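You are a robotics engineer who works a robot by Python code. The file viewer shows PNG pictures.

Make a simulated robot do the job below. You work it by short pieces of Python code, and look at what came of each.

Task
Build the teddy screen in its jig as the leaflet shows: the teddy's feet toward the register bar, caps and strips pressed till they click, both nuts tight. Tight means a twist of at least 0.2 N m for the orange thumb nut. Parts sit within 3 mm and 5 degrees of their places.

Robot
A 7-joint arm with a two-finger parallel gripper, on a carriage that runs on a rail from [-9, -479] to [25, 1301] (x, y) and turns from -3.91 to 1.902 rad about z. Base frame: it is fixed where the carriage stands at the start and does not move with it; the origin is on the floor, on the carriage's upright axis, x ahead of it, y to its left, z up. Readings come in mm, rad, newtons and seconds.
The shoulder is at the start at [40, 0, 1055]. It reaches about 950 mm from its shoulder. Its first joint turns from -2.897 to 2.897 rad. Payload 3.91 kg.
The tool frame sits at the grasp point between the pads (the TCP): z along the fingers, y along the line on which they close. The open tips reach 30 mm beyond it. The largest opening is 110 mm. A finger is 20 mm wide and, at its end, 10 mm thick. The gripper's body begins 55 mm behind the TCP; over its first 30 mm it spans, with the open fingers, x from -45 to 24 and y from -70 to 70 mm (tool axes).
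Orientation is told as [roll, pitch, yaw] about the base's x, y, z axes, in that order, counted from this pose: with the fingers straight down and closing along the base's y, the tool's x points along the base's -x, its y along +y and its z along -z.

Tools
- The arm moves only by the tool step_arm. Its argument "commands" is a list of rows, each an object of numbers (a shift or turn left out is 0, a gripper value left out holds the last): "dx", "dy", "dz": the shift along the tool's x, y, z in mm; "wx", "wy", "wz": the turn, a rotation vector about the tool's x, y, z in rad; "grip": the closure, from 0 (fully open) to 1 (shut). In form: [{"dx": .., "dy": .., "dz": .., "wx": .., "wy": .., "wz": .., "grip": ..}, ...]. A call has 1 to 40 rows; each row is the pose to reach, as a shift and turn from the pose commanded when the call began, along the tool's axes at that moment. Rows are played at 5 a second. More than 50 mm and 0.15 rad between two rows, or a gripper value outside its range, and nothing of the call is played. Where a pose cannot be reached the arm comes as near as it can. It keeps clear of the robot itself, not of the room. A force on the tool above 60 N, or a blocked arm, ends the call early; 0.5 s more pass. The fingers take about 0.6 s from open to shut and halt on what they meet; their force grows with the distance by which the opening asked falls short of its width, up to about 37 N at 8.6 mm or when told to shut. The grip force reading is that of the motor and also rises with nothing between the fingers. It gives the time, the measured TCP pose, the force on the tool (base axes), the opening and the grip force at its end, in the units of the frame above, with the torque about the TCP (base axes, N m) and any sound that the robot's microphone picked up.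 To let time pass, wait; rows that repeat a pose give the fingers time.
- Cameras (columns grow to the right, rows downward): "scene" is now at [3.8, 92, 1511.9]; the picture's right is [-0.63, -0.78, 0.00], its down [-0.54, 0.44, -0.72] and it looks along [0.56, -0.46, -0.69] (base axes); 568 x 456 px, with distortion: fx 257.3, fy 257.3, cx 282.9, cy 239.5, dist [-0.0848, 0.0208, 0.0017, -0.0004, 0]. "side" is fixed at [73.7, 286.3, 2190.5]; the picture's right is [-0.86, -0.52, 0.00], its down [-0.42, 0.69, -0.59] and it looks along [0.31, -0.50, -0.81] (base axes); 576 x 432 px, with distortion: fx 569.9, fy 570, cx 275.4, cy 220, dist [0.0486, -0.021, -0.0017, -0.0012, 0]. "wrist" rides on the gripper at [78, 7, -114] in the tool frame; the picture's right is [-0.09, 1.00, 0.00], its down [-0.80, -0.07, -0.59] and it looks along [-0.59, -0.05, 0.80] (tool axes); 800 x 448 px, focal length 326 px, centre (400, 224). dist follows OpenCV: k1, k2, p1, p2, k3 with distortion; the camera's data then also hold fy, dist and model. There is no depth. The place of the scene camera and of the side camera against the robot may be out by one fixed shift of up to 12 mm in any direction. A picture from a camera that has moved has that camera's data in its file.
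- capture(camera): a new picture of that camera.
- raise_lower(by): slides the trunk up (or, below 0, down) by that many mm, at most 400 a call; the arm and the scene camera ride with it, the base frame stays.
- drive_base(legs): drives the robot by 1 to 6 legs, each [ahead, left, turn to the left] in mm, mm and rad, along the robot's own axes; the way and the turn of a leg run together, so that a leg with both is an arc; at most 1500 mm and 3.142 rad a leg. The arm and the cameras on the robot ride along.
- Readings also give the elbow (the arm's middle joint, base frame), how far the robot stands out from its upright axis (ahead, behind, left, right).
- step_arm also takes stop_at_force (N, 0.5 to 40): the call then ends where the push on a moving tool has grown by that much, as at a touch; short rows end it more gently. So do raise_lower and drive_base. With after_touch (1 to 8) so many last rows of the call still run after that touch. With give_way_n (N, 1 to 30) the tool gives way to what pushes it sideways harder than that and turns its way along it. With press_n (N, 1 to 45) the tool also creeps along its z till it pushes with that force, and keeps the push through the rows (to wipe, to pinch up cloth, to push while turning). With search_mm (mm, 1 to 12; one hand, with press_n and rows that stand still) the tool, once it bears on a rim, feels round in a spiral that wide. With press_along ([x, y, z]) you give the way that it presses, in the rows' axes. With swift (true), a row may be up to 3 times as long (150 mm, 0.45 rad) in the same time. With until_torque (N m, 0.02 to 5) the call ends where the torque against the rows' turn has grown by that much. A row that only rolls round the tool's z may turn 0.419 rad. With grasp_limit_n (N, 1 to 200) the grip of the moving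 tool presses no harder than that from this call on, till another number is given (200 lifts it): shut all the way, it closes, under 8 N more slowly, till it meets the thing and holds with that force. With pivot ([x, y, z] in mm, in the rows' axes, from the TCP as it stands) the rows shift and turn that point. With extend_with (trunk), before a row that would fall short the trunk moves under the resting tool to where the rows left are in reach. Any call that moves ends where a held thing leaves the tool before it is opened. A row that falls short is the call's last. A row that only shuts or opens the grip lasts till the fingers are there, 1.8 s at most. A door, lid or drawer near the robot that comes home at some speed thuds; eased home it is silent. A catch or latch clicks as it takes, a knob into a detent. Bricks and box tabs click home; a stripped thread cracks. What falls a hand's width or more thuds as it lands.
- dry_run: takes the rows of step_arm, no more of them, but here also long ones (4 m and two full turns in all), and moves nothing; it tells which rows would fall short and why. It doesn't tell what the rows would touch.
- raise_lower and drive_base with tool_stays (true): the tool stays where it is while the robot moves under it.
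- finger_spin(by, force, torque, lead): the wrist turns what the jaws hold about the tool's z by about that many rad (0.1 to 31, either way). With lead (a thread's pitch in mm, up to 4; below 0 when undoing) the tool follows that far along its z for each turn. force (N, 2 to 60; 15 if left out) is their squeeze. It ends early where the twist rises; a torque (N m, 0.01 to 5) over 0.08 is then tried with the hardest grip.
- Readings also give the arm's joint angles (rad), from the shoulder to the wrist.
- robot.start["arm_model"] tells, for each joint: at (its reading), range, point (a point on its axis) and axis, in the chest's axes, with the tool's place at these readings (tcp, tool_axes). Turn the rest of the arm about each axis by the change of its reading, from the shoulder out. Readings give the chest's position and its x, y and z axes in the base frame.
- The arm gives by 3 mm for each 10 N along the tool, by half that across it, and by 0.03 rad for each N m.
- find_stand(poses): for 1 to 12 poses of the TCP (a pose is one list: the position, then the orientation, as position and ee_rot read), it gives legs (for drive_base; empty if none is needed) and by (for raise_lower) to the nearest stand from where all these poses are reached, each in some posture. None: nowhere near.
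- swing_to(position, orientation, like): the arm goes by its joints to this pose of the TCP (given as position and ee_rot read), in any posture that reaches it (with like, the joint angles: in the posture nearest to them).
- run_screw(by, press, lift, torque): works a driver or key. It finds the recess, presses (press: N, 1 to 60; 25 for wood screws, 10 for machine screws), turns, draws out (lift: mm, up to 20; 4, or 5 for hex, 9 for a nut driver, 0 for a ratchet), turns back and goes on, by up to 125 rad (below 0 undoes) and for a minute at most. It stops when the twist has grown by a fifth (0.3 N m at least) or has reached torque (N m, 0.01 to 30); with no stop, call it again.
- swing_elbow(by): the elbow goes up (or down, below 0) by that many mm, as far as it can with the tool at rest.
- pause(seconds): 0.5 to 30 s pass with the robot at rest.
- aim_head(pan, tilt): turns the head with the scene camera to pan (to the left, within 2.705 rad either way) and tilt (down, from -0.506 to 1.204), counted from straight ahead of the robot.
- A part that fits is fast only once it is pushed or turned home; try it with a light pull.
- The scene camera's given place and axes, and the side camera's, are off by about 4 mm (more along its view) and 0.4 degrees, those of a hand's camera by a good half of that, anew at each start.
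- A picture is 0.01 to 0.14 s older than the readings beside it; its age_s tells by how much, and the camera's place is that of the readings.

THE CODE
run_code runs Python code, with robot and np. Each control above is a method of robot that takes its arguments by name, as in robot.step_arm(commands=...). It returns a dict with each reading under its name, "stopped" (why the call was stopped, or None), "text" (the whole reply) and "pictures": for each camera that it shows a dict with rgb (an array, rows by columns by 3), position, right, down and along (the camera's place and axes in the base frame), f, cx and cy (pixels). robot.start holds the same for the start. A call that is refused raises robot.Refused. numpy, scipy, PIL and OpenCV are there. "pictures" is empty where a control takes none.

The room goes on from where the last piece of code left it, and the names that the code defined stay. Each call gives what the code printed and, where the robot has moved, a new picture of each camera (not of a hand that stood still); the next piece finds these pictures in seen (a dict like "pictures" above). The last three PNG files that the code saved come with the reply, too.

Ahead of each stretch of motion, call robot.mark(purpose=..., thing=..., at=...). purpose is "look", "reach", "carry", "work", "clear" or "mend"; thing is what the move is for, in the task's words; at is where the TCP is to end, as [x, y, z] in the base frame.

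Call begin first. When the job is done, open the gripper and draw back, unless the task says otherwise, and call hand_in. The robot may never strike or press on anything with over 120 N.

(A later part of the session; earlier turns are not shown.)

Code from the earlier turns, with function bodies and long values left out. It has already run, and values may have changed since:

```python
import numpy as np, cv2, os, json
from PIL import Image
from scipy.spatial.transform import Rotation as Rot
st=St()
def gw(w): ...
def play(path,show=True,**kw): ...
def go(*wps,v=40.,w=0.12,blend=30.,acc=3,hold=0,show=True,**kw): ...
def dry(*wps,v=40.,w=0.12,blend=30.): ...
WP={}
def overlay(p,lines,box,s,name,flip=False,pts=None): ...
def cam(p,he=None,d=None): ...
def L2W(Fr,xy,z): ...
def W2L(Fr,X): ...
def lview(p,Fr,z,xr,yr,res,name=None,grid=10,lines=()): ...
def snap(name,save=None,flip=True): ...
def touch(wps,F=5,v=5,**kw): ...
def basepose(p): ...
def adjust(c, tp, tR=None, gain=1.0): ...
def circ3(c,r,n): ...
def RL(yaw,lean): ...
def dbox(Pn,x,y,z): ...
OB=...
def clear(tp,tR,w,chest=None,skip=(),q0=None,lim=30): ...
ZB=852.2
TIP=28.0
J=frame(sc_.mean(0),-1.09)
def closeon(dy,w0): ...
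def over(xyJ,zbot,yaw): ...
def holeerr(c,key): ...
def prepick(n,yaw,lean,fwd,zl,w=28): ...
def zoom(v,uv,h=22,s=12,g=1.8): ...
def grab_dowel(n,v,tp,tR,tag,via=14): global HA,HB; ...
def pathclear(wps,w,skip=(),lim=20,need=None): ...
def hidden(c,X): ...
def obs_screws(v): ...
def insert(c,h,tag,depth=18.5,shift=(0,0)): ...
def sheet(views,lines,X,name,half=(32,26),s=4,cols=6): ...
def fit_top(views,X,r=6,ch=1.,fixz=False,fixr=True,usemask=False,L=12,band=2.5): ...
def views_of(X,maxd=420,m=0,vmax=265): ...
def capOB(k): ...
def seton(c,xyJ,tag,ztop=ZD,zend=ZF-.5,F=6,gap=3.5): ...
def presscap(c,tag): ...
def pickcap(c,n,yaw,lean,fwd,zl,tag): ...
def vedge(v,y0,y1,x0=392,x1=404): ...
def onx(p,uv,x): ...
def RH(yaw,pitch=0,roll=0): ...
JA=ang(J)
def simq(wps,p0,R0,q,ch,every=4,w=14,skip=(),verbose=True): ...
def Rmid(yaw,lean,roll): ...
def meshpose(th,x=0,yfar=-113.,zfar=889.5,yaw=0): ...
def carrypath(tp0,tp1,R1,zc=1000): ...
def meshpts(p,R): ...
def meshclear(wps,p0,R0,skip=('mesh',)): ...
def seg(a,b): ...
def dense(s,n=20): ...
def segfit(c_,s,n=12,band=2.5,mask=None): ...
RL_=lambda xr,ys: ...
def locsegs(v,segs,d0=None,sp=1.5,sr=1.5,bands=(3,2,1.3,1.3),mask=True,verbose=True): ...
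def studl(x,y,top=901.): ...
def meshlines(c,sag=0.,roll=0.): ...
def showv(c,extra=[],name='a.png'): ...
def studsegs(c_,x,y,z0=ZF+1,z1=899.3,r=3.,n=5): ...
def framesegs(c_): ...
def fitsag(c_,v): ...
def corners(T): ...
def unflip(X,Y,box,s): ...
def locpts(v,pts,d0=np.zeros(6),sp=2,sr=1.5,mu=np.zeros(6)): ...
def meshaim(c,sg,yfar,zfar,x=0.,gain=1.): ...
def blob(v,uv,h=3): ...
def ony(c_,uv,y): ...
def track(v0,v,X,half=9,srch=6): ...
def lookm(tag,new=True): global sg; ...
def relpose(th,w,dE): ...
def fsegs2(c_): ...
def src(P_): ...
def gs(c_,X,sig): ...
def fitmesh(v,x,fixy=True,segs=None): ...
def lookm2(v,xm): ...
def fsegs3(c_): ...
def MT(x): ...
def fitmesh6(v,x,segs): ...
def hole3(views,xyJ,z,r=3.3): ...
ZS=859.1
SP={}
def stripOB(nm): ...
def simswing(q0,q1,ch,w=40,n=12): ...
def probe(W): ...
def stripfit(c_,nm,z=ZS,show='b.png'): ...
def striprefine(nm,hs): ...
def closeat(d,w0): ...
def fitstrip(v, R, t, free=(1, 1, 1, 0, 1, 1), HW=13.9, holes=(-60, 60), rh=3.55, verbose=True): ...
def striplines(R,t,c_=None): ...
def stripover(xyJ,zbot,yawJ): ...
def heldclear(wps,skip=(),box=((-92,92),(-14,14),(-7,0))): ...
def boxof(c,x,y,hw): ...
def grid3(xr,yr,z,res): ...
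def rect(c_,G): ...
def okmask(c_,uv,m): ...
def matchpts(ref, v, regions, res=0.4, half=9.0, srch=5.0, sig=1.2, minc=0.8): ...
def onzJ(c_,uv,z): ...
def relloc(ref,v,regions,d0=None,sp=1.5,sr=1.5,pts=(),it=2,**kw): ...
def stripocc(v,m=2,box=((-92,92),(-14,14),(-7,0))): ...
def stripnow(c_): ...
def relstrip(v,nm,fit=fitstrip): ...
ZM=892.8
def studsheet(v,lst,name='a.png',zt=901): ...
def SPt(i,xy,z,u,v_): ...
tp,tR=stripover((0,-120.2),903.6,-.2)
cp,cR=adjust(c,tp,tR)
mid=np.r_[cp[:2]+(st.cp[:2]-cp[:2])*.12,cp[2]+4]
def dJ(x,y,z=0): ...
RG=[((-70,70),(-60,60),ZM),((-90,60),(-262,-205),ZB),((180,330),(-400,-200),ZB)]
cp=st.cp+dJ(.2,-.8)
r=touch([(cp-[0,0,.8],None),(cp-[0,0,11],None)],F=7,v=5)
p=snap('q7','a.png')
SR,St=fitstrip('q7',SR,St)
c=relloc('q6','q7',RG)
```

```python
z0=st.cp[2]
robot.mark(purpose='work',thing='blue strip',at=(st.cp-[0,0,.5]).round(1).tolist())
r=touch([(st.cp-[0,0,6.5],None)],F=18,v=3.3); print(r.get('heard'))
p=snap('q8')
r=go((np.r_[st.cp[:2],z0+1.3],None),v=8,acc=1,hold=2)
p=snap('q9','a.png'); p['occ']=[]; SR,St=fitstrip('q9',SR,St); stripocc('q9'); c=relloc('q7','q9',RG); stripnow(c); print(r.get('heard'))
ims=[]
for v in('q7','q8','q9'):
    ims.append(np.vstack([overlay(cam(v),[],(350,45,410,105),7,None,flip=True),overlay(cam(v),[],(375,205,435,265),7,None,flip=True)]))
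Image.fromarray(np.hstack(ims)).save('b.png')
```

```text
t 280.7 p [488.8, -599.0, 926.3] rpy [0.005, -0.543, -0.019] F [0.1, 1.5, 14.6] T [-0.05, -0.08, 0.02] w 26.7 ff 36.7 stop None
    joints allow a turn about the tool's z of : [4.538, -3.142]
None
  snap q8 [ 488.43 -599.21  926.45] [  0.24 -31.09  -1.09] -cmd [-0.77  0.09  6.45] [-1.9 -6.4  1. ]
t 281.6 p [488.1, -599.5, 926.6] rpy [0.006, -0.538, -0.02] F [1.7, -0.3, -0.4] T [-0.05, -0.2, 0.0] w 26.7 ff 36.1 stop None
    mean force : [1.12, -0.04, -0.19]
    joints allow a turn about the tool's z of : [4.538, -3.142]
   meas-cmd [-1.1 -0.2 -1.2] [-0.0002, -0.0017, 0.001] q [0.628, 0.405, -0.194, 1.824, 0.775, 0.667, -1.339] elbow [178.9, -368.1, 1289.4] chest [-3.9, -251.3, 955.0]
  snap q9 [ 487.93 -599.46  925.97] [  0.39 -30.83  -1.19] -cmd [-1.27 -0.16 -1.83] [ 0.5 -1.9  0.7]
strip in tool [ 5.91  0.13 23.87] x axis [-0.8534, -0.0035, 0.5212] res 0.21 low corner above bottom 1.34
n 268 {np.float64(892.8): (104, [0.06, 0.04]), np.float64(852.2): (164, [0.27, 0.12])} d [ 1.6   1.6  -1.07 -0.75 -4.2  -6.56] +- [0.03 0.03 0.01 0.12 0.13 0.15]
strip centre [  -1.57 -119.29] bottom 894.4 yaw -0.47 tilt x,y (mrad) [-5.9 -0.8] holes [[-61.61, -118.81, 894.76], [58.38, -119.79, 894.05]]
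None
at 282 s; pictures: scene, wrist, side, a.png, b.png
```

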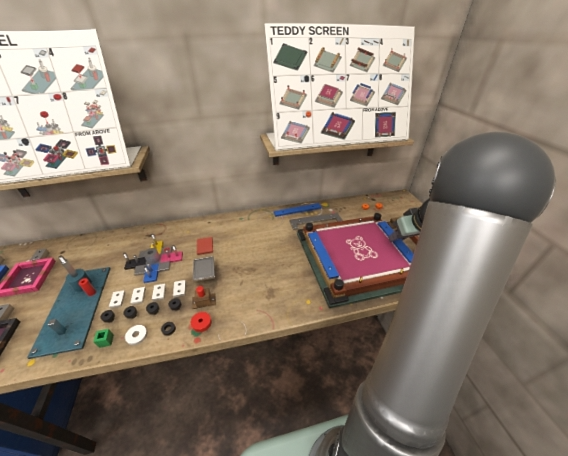

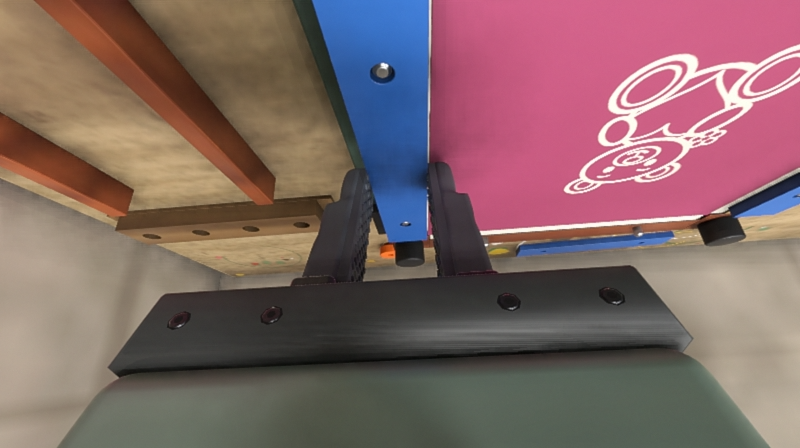

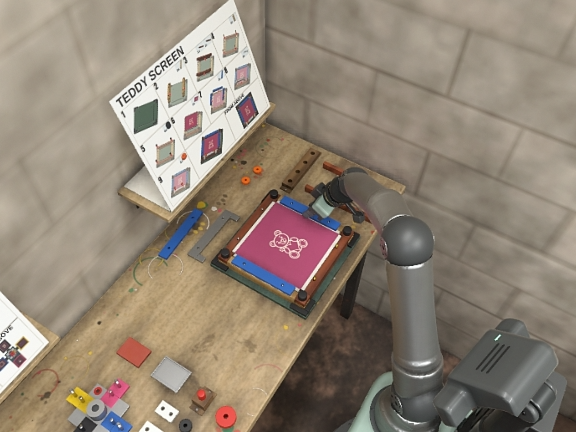

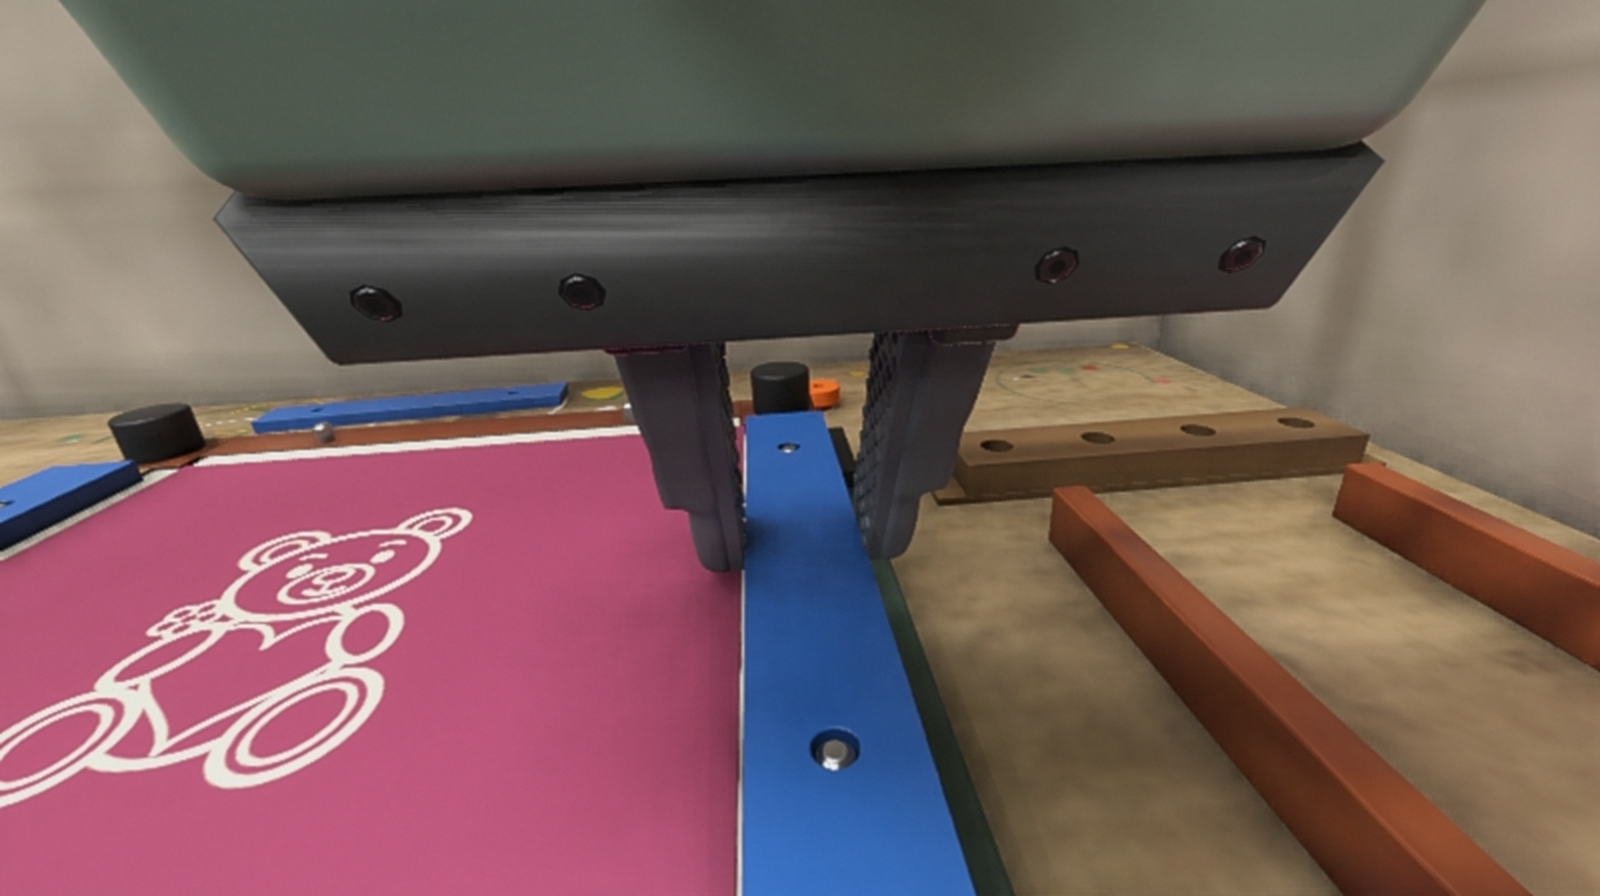

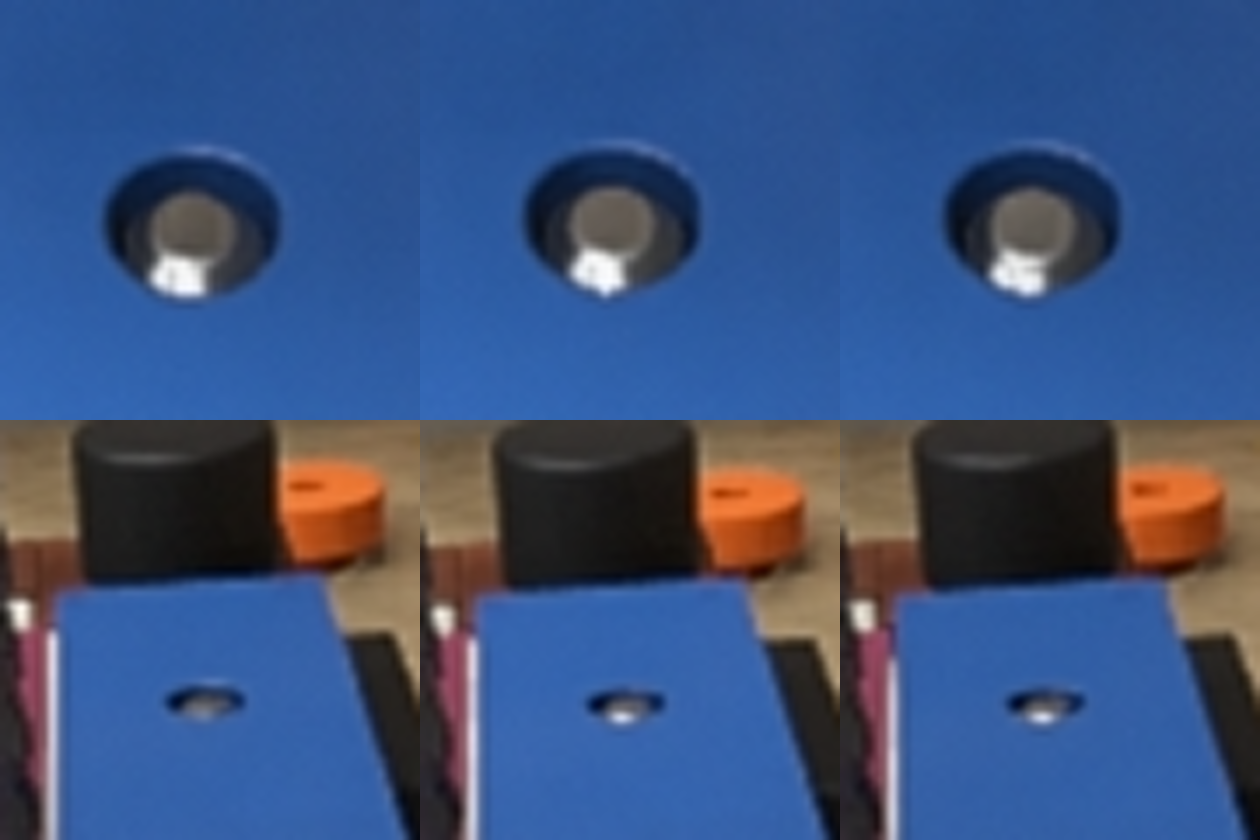

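```python
r=go((np.r_[st.cp[:2],z0+2.6],None),v=5,acc=1,hold=2)
p=snap('q10'); 
ims=[]
for v in('q8','q9','q10'):
    ims.append(np.vstack([overlay(cam(v),[],(350,45,410,105),7,None,flip=True),overlay(cam(v),[],(375,205,435,265),7,None,flip=True)]))
Image.fromarray(np.hstack(ims)).save('b.png')
```

```text
t 282.3 p [488.1, -599.0, 926.6] rpy [0.009, -0.535, -0.022] F [-0.3, -0.3, -3.4] T [-0.04, -0.07, 0.0] w 26.7 ff 36.2 stop None
    mean force : [0.02, 0.13, -3.37]
    joints allow a turn about the tool's z of : [4.538, -3.142]
   meas-cmd [-1.1  0.3 -2.5] [0.0024, 0.0012, 0.0005] q [0.625, 0.405, -0.197, 1.82, 0.768, 0.674, -1.328] elbow [177.1, -362.7, 1291.7] chest [-3.9, -251.4, 955.1]
  snap q10 [ 487.72 -599.17  926.62] [  0.58 -30.63  -1.28] -cmd [-1.48  0.13 -2.48] [3.4 1.7 0.7]
at 282 s; pictures: scene, wrist, side, b.png
```

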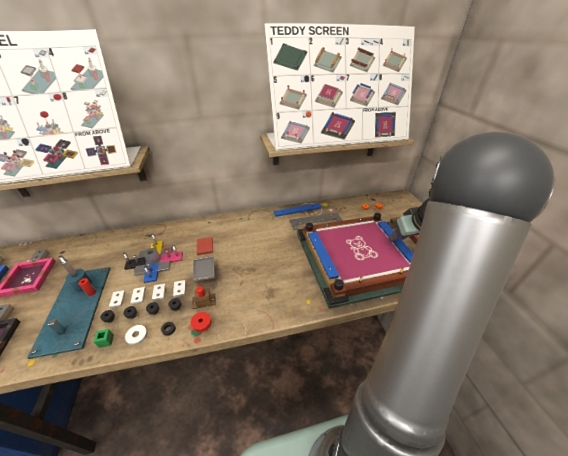

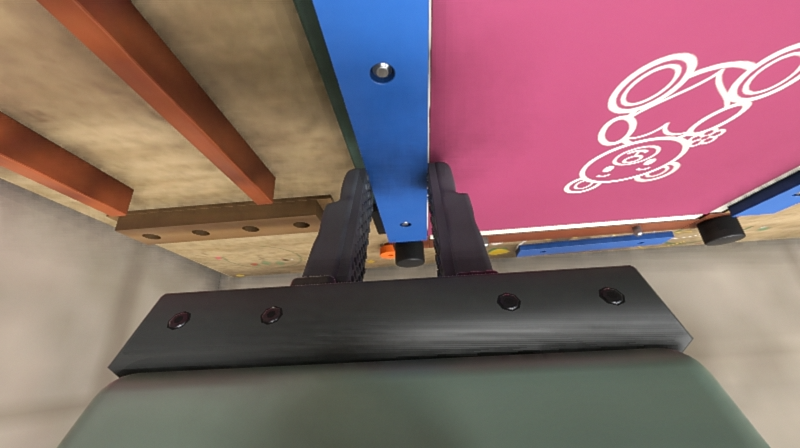

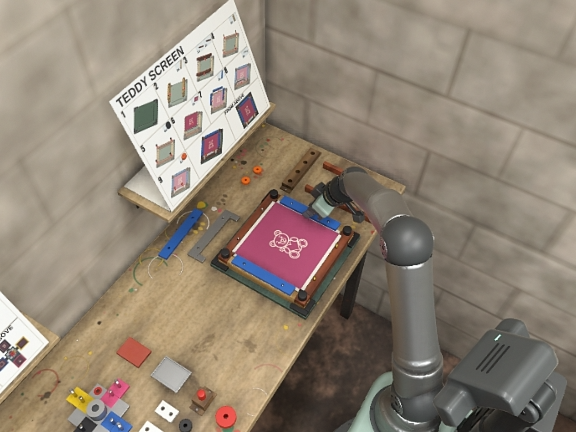

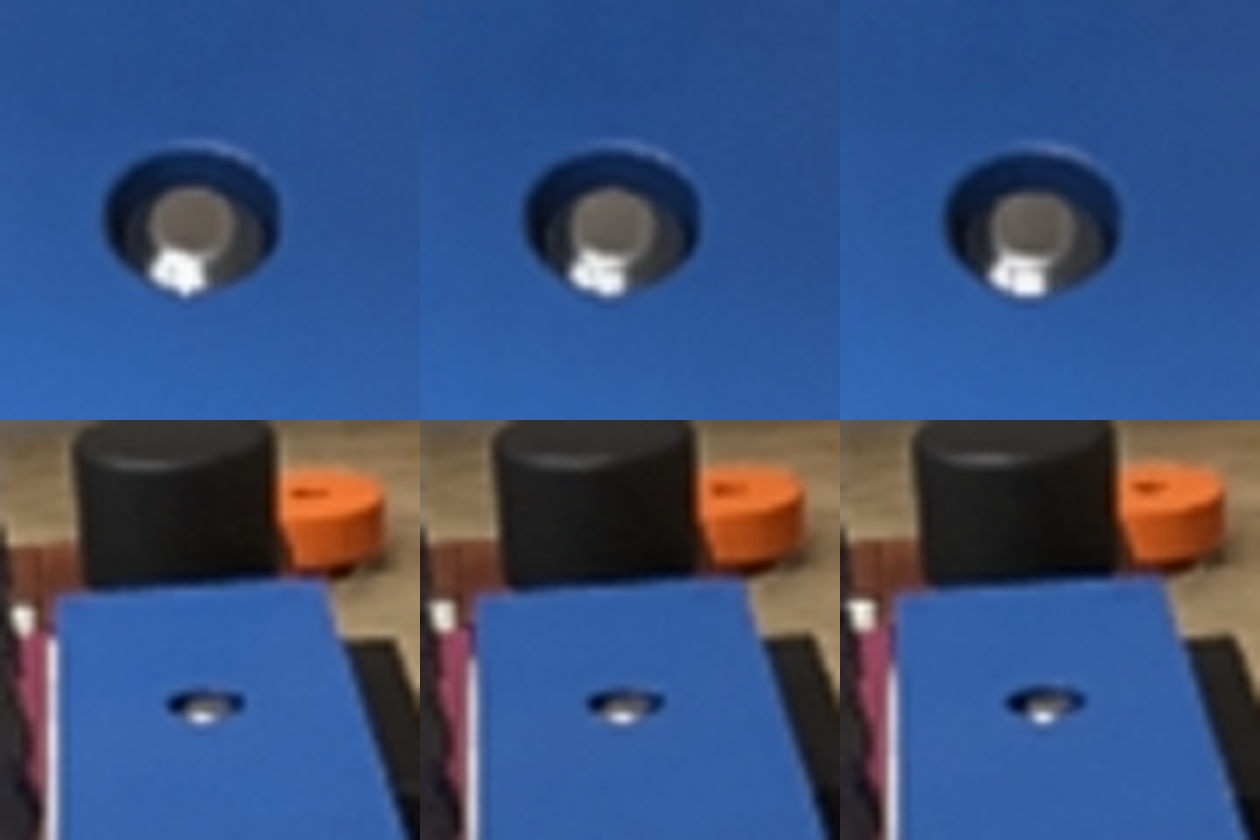

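```python
OB['sR']=lambda P_:dbox(P_,(-92,92),(-134,-106),(893,901.5))
import re
ch=np.array(st.r['chest position']); q=np.array(st.r['joint angles'])
# extents of the obstacles
def extent(o):
    g=np.stack(np.meshgrid(np.arange(-200,345,5.),np.arange(-420,420,5.),np.arange(850,1150,5.),indexing='ij'),-1).reshape(-1,3); m=OB[o](g)<=0.01
    return (g[m].min(0),g[m].max(0)) if m.any() else None
for o in ('brk1','brk2','jig','blocks','bar','barlegs'): print(o,extent(o))
def sidepose(farx,y,w,psi,lean,zlow=854.):
    # far finger's inner low corner at J(farx,y); tool points to -y, turned by psi
    R=RL(JA-90+psi,lean); return L2W(J,(farx,y),zlow)-R@np.array([10,w/2,TIP]),R
for w,psi,lean in ((110,4,42),(110,4,38),(66,25,42),(66,25,38),(70,30,38),(66,25,34)):
    p_,R_=sidepose(301.5,111,w,psi,lean); print(w,psi,lean,W2L(J,p_),clear(p_,R_,w,ch,skip=('bench',),lim=30))
for lean in (42,38,34,31):
    p_,R_=sidepose(279,111,36,4,lean); print('grip',lean,clear(p_,R_,36,ch,skip=('bench',),lim=40), clear(p_+[0,0,15],R_,36,ch,skip=('bench',),lim=40)[0])
```

```text
brk1 (array([ 235., -190., 1015.]), array([ 340., -175., 1120.]))
brk2 (array([ 235.,  170., 1015.]), array([ 340.,  185., 1120.]))
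jig (array([-150., -150.,  850.]), array([150., 150., 865.]))
blocks (array([-145., -145.,  850.]), array([145., 145., 875.]))
bar (array([200., -25., 850.]), array([225., 155., 855.]))
barlegs (array([175., -25., 850.]), array([195., 155., 855.]))
110 4 42 [245.85 118.44] ([(3, 'fing', 'b3'), (6, 'fing', 'bar'), (19, 'fing', 'back'), (23, 'body', 'back'), (23, 'fing', 'jig'), (25, 'fing', 'barlegs')], 'q[-0.07, 1.07, -0.09, 0.81, -0.68, 1.32, 1.74] e0.0 reach710')
110 4 38 [245.98 116.5 ] ([(3, 'fing', 'b3'), (6, 'fing', 'bar'), (15, 'fore', 'shelf'), (19, 'fing', 'back'), (23, 'body', 'back'), (23, 'fing', 'jig')], 'q[-0.04, 1.06, -0.08, 0.79, -0.62, 1.31, 1.7] e0.0 reach712')
66 25 42 [266.81 107.3 ] ([(2, 'fing', 'b3'), (4, 'fing', 'bar'), (9, 'body', 'back'), (19, 'fing', 'back'), (23, 'fore', 'shelf')], 'q[-0.05, 0.96, -0.1, 1.02, -0.73, 0.97, 1.53] e0.0 reach682')
66 25 38 [267.64 105.54] ([(2, 'fing', 'b3'), (5, 'fing', 'bar'), (7, 'body', 'back'), (14, 'fore', 'shelf'), (18, 'fing', 'back')], 'q[-0.02, 0.97, -0.09, 0.98, -0.64, 0.99, 1.44] e0.0 reach689')
70 30 38 [266.51 101.6 ] ([(2, 'fing', 'b3'), (4, 'fing', 'bar'), (10, 'body', 'back'), (18, 'fing', 'back'), (18, 'fore', 'shelf')], 'q[-0.01, 0.93, -0.09, 1.05, -0.64, 0.9, 1.38] e0.0 reach678')
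66 25 34 [268.48 103.73] ([(2, 'fing', 'b3'), (4, 'body', 'back'), (5, 'fing', 'bar'), (6, 'fore', 'shelf'), (17, 'fing', 'back'), (18, 'fore', 'brk2')], 'q[0.0, 0.98, -0.07, 0.93, -0.55, 1.03, 1.36] e0.0 reach696')
grip 42 ([(-4, 'fing', 'b3'), (7, 'fing', 'bar'), (9, 'body', 'back'), (29, 'body', 'brk2'), (31, 'fore', 'shelf'), (34, 'fing', 'barlegs')], 'q[-0.06, 1.14, -0.08, 0.66, -0.67, 1.38, 1.69] e0.0 reach725') [(9, 'body', 'back'), (10, 'fing', 'b3'), (12, 'fing', 'bar'), (19, 'body', 'brk2'), (20, 'fore', 'shelf'), (34, 'wrist', 'brk2')]
grip 38 ([(-4, 'fing', 'b3'), (7, 'fing', 'bar'), (8, 'body', 'back'), (20, 'fore', 'shelf'), (29, 'fore', 'brk2'), (30, 'wrist', 'brk2')], 'q[-0.04, 1.14, -0.08, 0.64, -0.61, 1.38, 1.65] e0.0 reach726') [(8, 'body', 'back'), (8, 'fore', 'shelf'), (10, 'fing', 'b3'), (12, 'fing', 'bar'), (22, 'body', 'brk2'), (22, 'wrist', 'brk2')]
grip 34 ([(-4, 'fing', 'b3'), (7, 'fing', 'bar'), (8, 'body', 'back'), (10, 'fore', 'shelf'), (14, 'fore', 'brk2'), (17, 'wrist', 'brk2')], 'q[-0.02, 1.14, -0.07, 0.62, -0.54, 1.38, 1.61] e0.0 reach728') [(-3, 'fore', 'shelf'), (8, 'body', 'back'), (9, 'fore', 'brk2'), (9, 'wrist', 'brk2'), (10, 'fing', 'b3'), (11, 'wrist', 'shelf')]
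grip 31 ([(-4, 'fing', 'b3'), (3, 'fore', 'brk2'), (5, 'fore', 'shelf'), (6, 'wrist', 'brk2'), (7, 'body', 'back'), (7, 'fing', 'bar')], 'q[-0.0, 1.14, -0.06, 0.6, -0.49, 1.39, 1.58] e0.0 reach729') [(-8, 'fore', 'shelf'), (-3, 'fore', 'brk2'), (-1, 'wrist', 'brk2'), (4, 'wrist', 'shelf'), (7, 'body', 'back'), (10, 'fing', 'b3')]
at 282 s; pictures: none, as the robot has not moved
```

```python
LEAN=45
dp,dR=sidepose(302,110.5,110,4,LEAN); hov=dp+[0,0,18]
rel=np.r_[st.cp[:2],z0+.6]
up=rel+[0,4,30]
m1=L2W(J,(40,40),960); R1=RL(JA-50,38)
m2=L2W(J,(150,190),945); R2=dR
m3=L2W(J,(225,160),hov[2]+6)
W=[(up,None,gw(44)),(m1,R1,gw(70)),(m2,R2,gw(100)),(m3,dR,0.),(hov,dR,0.)]
print(W2L(J,hov),hov)
qe=simq(W,st.cp,st.cR,q,ch,every=2,w=110,skip=('sR','frame','steel'))
pathclear(W,None,skip=('sR',),lim=30)
dry(*W); probe(W)
```

```text
[246.25 119.36] [ 749.11 -363.89  898.87]
0 [ 489. -597.  942.] [ 0.62  0.38 -0.2   1.81  0.74  0.69 -1.29] 0.0 elb [ 175. -360. 1294.]
2 [ 498. -570.  958.] [ 0.53  0.3  -0.21  1.88  0.66  0.57 -1.05] 0.0 elb [ 161. -333. 1306.]
4 [ 511. -529.  958.] [ 0.35  0.25 -0.24  1.98  0.42  0.37 -0.53] 0.0 elb [ 154. -304. 1315.]
6 [ 525. -488.  959.] [ 0.09  0.23 -0.35  2.02 -0.18  0.3   0.37] 0.0 elb [ 156. -276. 1317.]
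8 [ 540. -448.  959.] [-0.12  0.26 -0.41  2.   -0.65  0.42  1.13] 0.0 elb [ 168. -251. 1313.]
10 [ 574. -397.  956.] [-0.28  0.38 -0.42  1.86 -0.73  0.66  1.52] 0.0 elb [ 206. -218. 1295.]
12 [ 615. -343.  950.] [-0.38  0.55 -0.42  1.63 -0.65  0.92  1.71] 0.0 elb [ 255. -180. 1260.]
14 [ 657. -300.  942.] [-0.4   0.77 -0.42  1.3  -0.54  1.21  1.83] 0.0 elb [ 308. -152. 1204.]
16 [ 719. -319.  910.] [-0.3   0.98 -0.41  0.99 -0.47  1.26  1.74] 0.0 elb [ 360. -167. 1139.]
18 [ 745. -355.  900.] [-0.22  1.07 -0.41  0.82 -0.45  1.28  1.67] 0.0 elb [ 381. -191. 1107.]
19 [ 749. -364.  899.] [-0.2   1.09 -0.41  0.79 -0.44  1.29  1.65] 0.0 elb [ 385. -197. 1101.]
 margin [2.24 0.97 2.14 0.55 2.13 0.72 1.18] [(8, ('fing', 'blocks')), (12, ('fing', 'dFL')), (13, ('fing', 'b3')), (14, ('fing', 'bar')), (17, ('fing', 'jig')), (18, ('fing', 'back'))]
clear: [(8, ('fing', 'blocks')), (13, ('fing', 'b3')), (13, ('fing', 'dFL')), (14, ('fing', 'bar')), (17, ('fing', 'frame')), (17, ('fing', 'jig')), (18, ('fing', 'back'))] q[-0.2, 1.09, -0.41, 0.79, -0.44, 1.29, 1.65] e0.0 reach712
20 every row is in reach
['every row is in reach', 'every row is in reach']
at 282 s; pictures: scene, wrist, side
```

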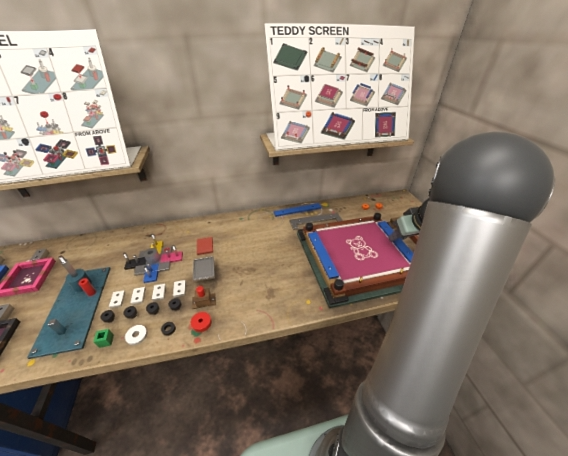

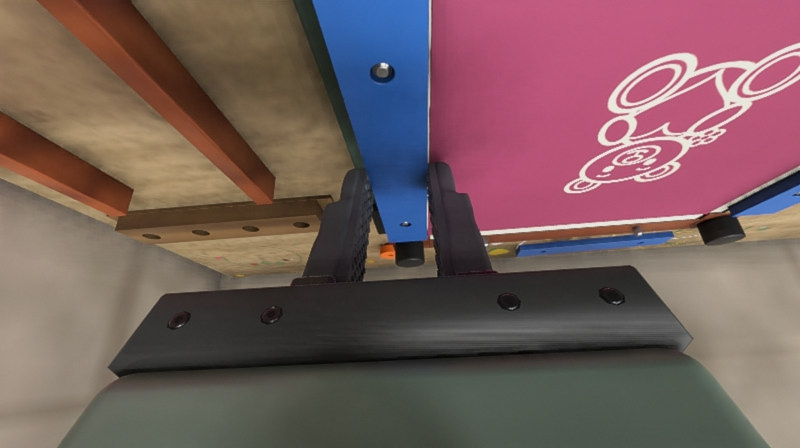

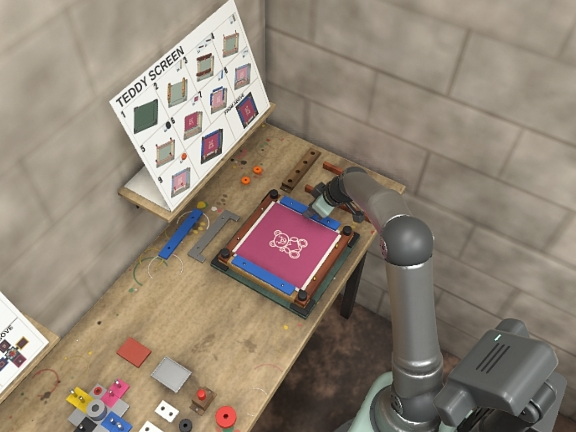

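```python
m2=L2W(J,(160,190),950); m3=L2W(J,(240,160),hov[2]+8)
W=[(up,None,gw(44)),(m1,R1,gw(70)),(m2,R2,gw(100)),(m3,dR,0.)]
pathclear(W+[(hov,dR,0.)],None,skip=('sR','b3','bar'),lim=40)
robot.mark(purpose='clear',thing='blue strip',at=up.round(1).tolist())
play([(rel,st.cR,1.0),(rel,st.cR,gw(36)),(rel,st.cR,gw(40))],show=False)
robot.mark(purpose='reach',thing='blue strip',at=dp.round(1).tolist())
r=go(*W,v=42,w=.11,blend=35,hold=1)
p=snap('r1','a.png'); p['occ']=[]
```

```text
clear: [(18, ('fing', 'back')), (18, ('fing', 'blocks')), (18, ('fing', 'frame')), (19, ('fing', 'dFL')), (20, ('fing', 'bench')), (21, ('fing', 'barlegs')), (23, ('body', 'back'))] q[-0.2, 1.09, -0.41, 0.79, -0.44, 1.29, 1.65] e0.0 reach712
t 287.7 p [744.4, -322.9, 906.2] rpy [-0.002, -0.781, -1.517] F [0.8, 0.1, -0.5] T [0.03, -0.03, 0.01] w 109.6 ff 0.0 stop None
    joints allow a turn about the tool's z of : [1.745, -4.712]
   meas-cmd [ 0.76  0.24 -0.67] [0.0043, 0.0016, 0.0016] q [-0.459, 1.258, -1.147, 0.794, 0.284, 1.311, 1.395] elbow [381.3, -119.4, 1058.4] chest [-3.8, -251.4, 955.1]
  snap r1 [ 744.12 -323.74  907.02] [ -0.03 -44.77 -86.95] -cmd [ 0.48 -0.61  0.15] [4.  0.5 2.2]
at 288 s; pictures: scene, wrist, side, a.png
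```

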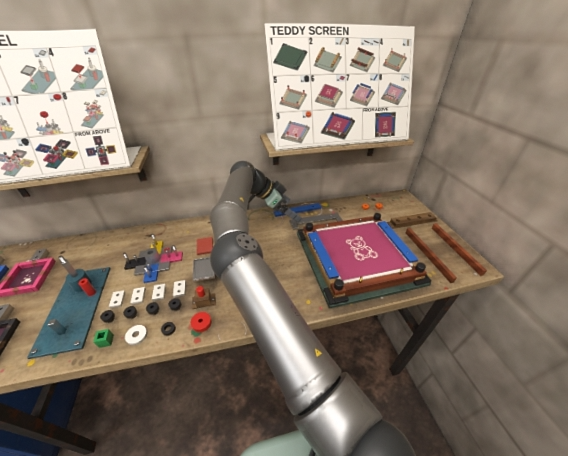

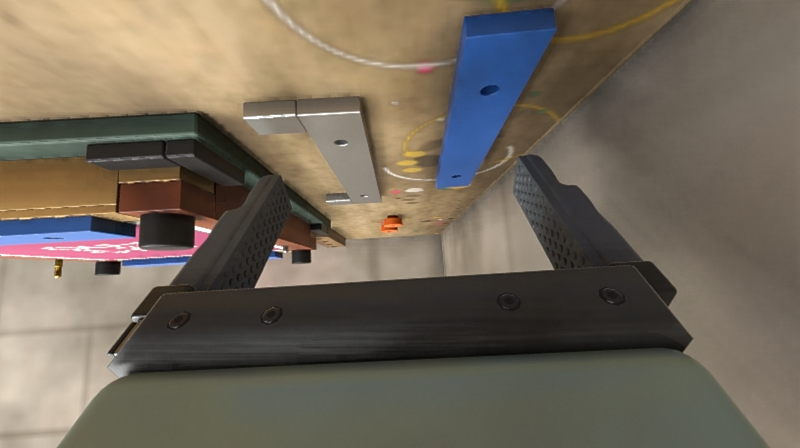

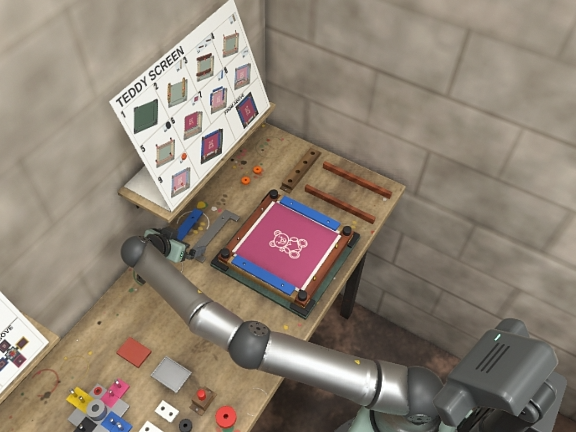

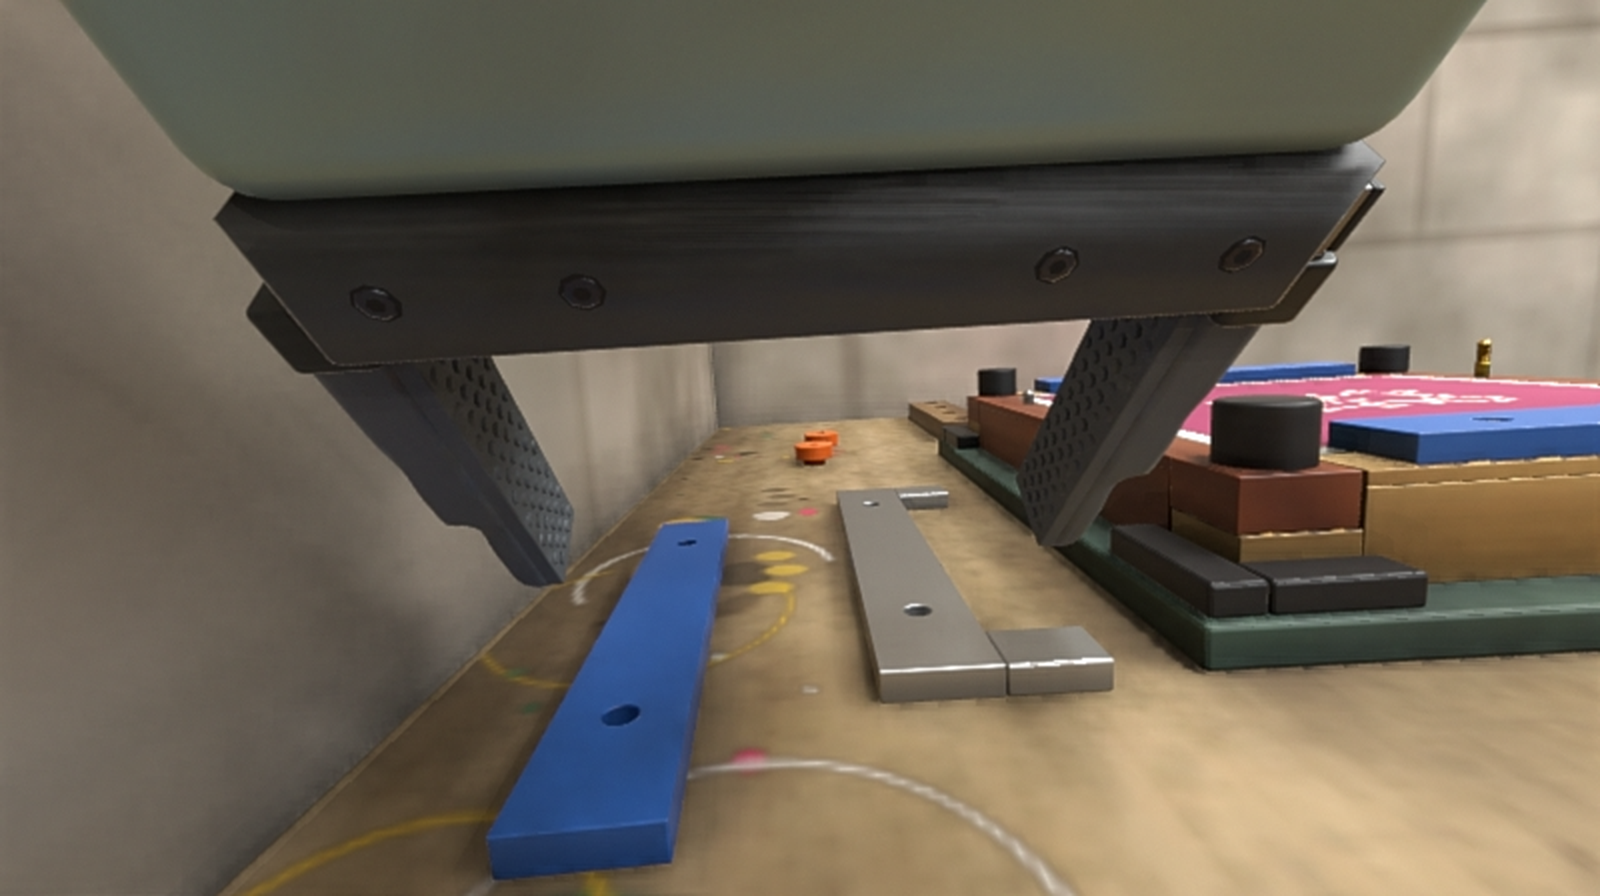

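```python
SP['b3']=(SP['b3'][0],-85.95)
h=relstrip('r1','b3')
c=cam('r1'); 
def setpose(v,h):
    t,R=basepose(WP[v]); WP[v]['d']=np.r_[h['t']-t,Rot.from_matrix(h['R']@R.T).as_rotvec()*1e3]; print('d',WP[v]['d']); return cam(v)
c=setpose('r1',h)
L=striplines(h['SR'],h['St'],c)+[dense(seg((336.5,-300,ZB),(336.5,220,ZB)))]+[dense(seg((x,-26.6,858.7),(x,157.4,858.7))) for x in(198.5,226.5)]+[np.array(circ3(L2W(J,(212.5,y),858.7),3.6,np.array([0,0,1.]))) for y in(5.5,125.3)]
L+=[np.array(circ3(L2W(J,(120,120),910.5),11.75,np.array([0,0,1.]))),np.array(circ3(L2W(J,(120,-120),910.5),11.75,np.array([0,0,1.])))]
overlay(c,L,(100,0,700,300),2.6,'b.png',flip=True);
```

```text
strip in tool [-2.11 39.88 68.82] x axis [-0.7082, -0.0025, 0.706] res 0.18 low corner above bottom 27.37
hand [ 744.36 -326.12  906.36] [ -0.03 -44.91 -86.88] minus reading [ 0.24 -2.38 -0.65]
d [ 0.24 -2.38 -0.65 -2.45 -0.13  1.2 ]
at 288 s; pictures: b.png
```

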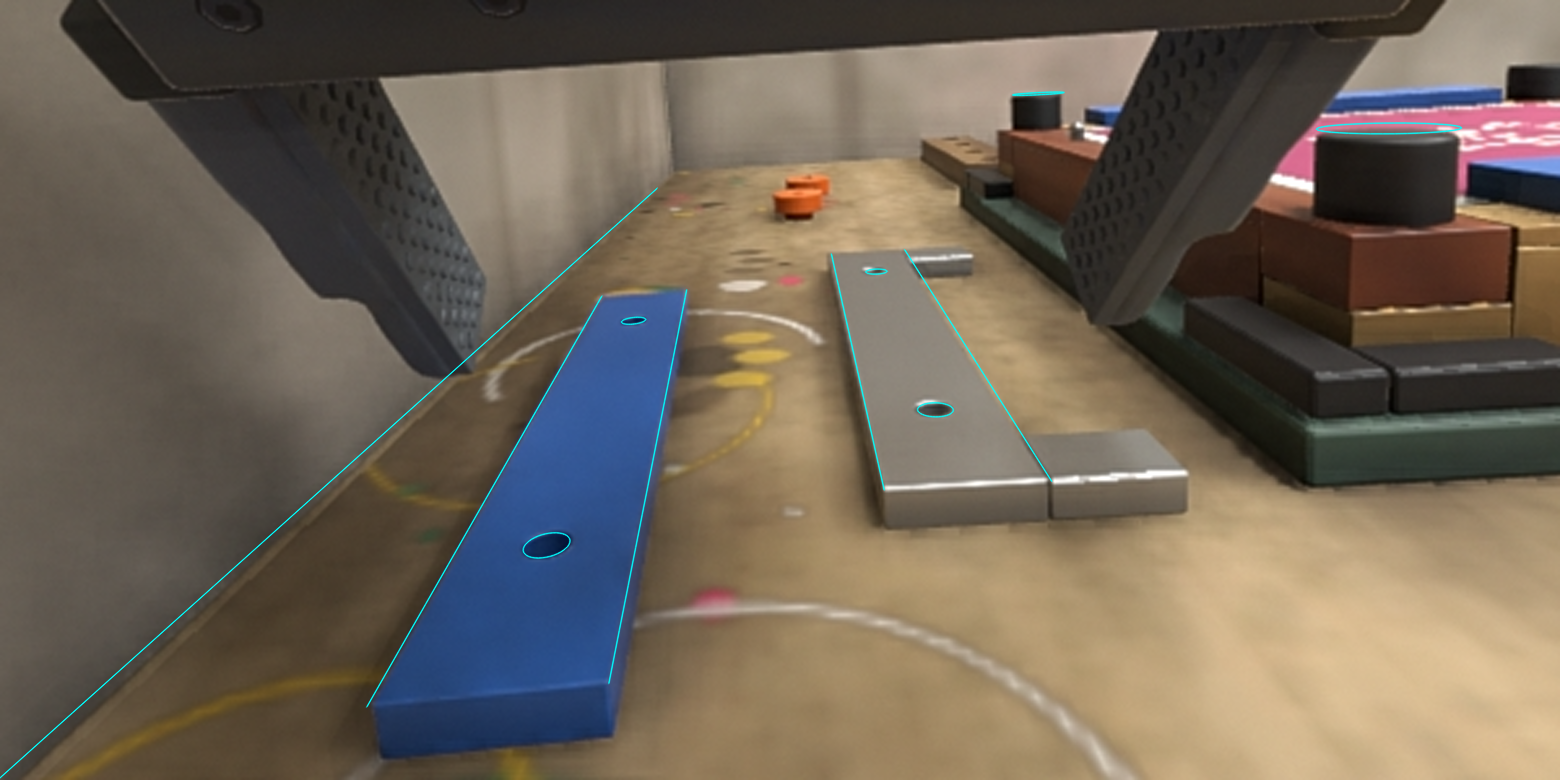

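```python
cp,cR=adjust(c,dp+[0,0,1.3],dR)
pathclear([(cp+[-.5,3,14],cR,0.),(cp,cR,0.)],110,skip=(),lim=30)
r=touch([(cp+[-.5,3,14],cR,0.),(cp+[0,0,8],cR,0.),(cp,cR,0.)],F=5,v=14)
p=snap('r2','a.png'); p['occ']=[]
h=relstrip('r2','b3'); c=setpose('r2',h)
def tips(c_,w):
    return [np.r_[W2L(J,c_['t']+c_['R']@[10,s*w/2,TIP]),(c_['t']+c_['R']@[10,s*w/2,TIP])[2]].round(1) for s in(1,-1)]
print(tips(c,110))
```

```text
clear: [(3, ('fing', 'b3')), (4, ('fing', 'bench')), (7, ('fing', 'bar')), (19, ('fing', 'back')), (19, ('fing', 'barlegs')), (23, ('fing', 'jig')), (24, ('body', 'back'))] q[-0.41, 1.29, -1.14, 0.81, 0.3, 1.25, 1.38] e0.0 reach710
t 290.2 p [747.3, -361.0, 881.2] rpy [-0.001, -0.786, -1.522] F [0.1, -0.3, 0.7] T [0.01, 0.01, 0.0] w 109.6 ff 0.0 stop None
    joints allow a turn about the tool's z of : [1.745, -4.712]
  snap r2 [ 747.38 -361.37  880.79] [ -0.09 -45.04 -87.2 ] -cmd [-1.   -0.47 -1.89] [0.7 1.4 0.4]
strip in tool [ 5.95 38.25 24.48] x axis [-0.7059, 0.0018, 0.7083] res 0.17 low corner above bottom 1.69
hand [ 748.04 -362.75  880.64] [ -0.09 -45.1  -87.08] minus reading [ 0.66 -1.38 -0.15]
d [ 0.66 -1.38 -0.15 -0.91 -0.02  2.07]
[array([300.9, 111.5, 853.7]), array([191.1, 103.9, 853.8])]
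at 290 s; pictures: scene, wrist, side, a.png
```

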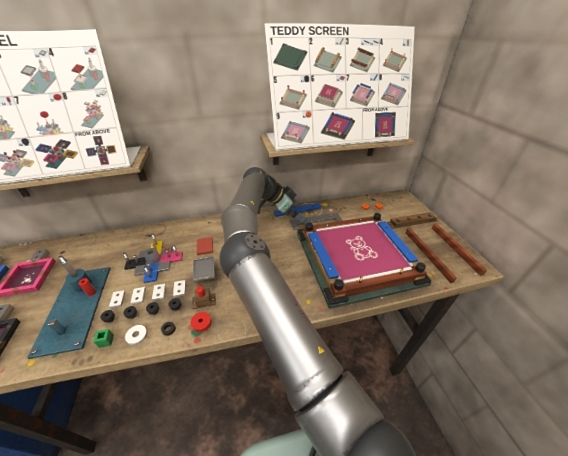

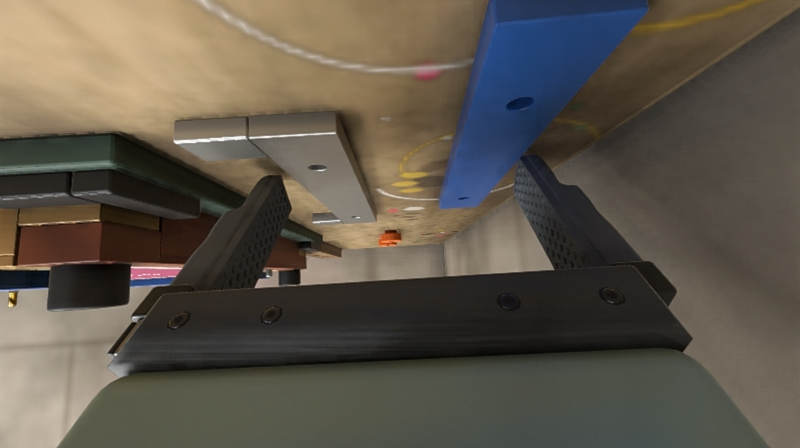

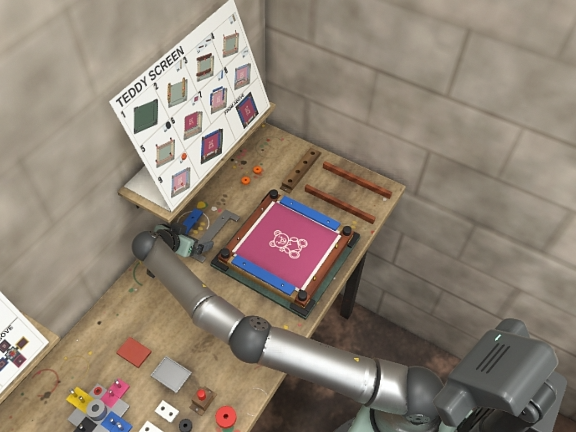

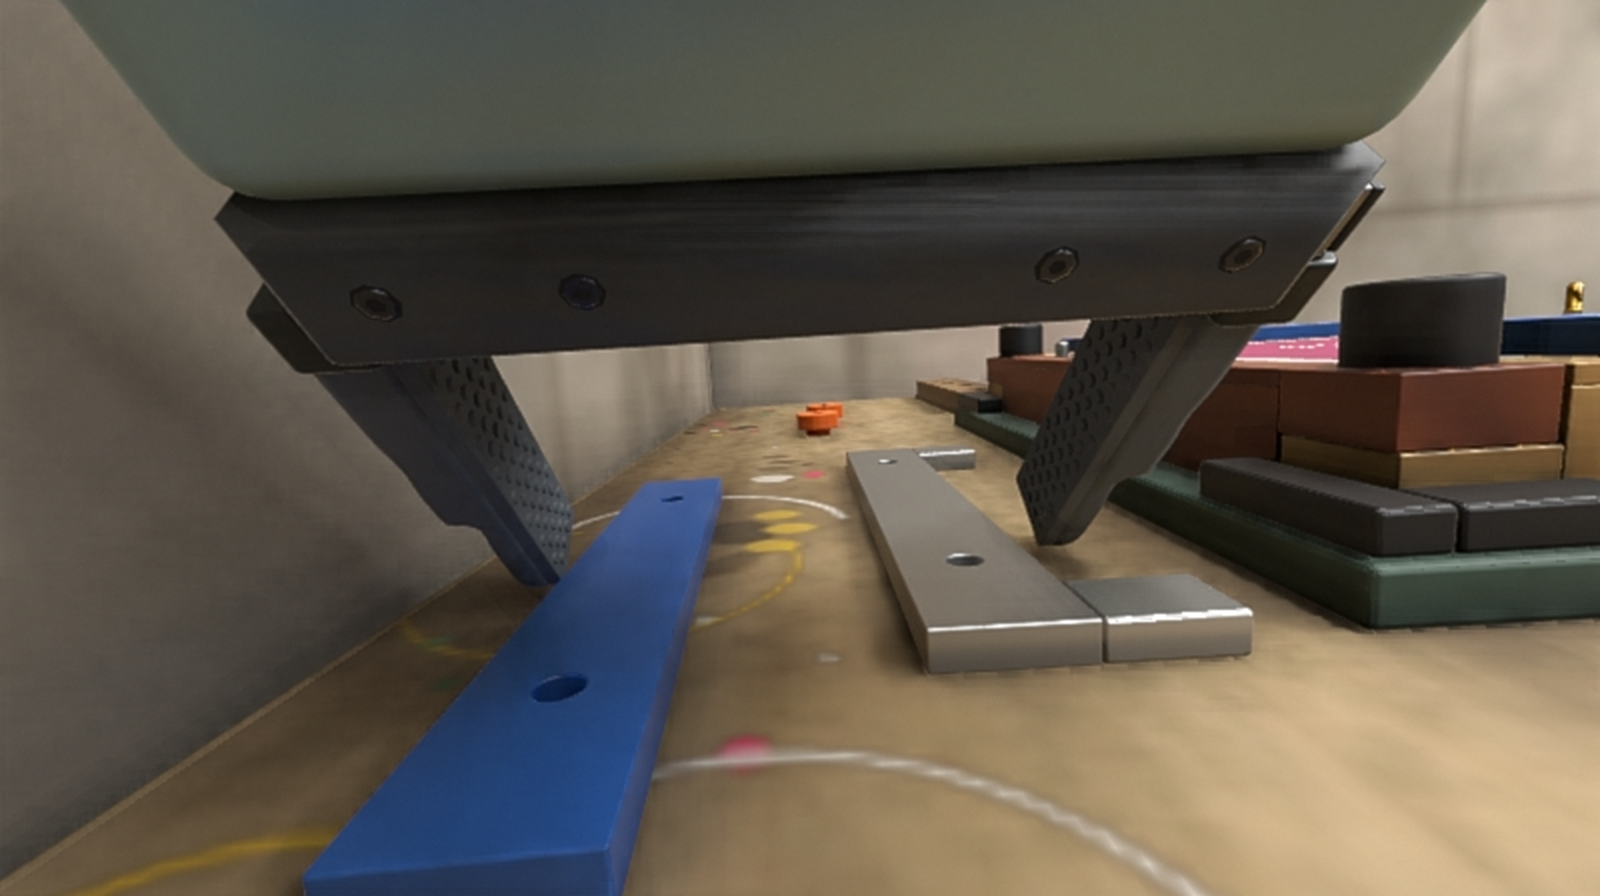

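```python
ey=st.cR[:,1].copy(); ey[2]=0
rows=[(st.cp-ey*17*k/5+[0,0,.3*k/5],st.cR,gw(110-18.8*k/5)) for k in range(1,6)]
robot.mark(purpose='work',thing='blue strip',at=rows[-1][0].round(1).tolist())
r=play(rows+[rows[-1]])
p=snap('r3','a.png'); p['occ']=[]
c=relloc('r2','r3',[((160,260),(160,215),ZB),((228,246),(40,160),ZB)],half=5,srch=4,minc=.75)
print(tips(c,st.r['gripper_width']))
lview(c,J,ZS,(180,320),(0,220),.25,'b.png')
```

```text
t 291.8 p [730.1, -360.3, 881.8] rpy [-0.001, -0.786, -1.521] F [0.2, -0.4, -0.1] T [-0.01, -0.02, 0.02] w 90.9 ff 0.2 stop None
    joints allow a turn about the tool's z of : [1.92, -4.887]
   meas-cmd [-1.3   1.41 -1.18] [0.0009, 0.0011, 0.0017] q [-0.478, 1.258, -1.164, 0.953, 0.309, 1.176, 1.351] elbow [379.6, -113.9, 1058.1] chest [-4.2, -250.1, 954.7]
  snap r3 [ 730.48 -360.78  882.84] [  0.06 -45.01 -87.2 ] -cmd [-0.92  0.94 -0.14] [ 1.4 -0.4  2.2]
n 82 {np.float64(852.2): (82, [0.26, 0.21])} d [ 0.32 -2.5  -0.19 -0.04  0.01  1.48] +- [0.06 0.15 0.09 0.89 1.14 0.89]
[array([274.2, 110.1, 855.8]), array([183.5, 103.7, 855.7])]
at 292 s; pictures: scene, wrist, side, a.png, b.png
```

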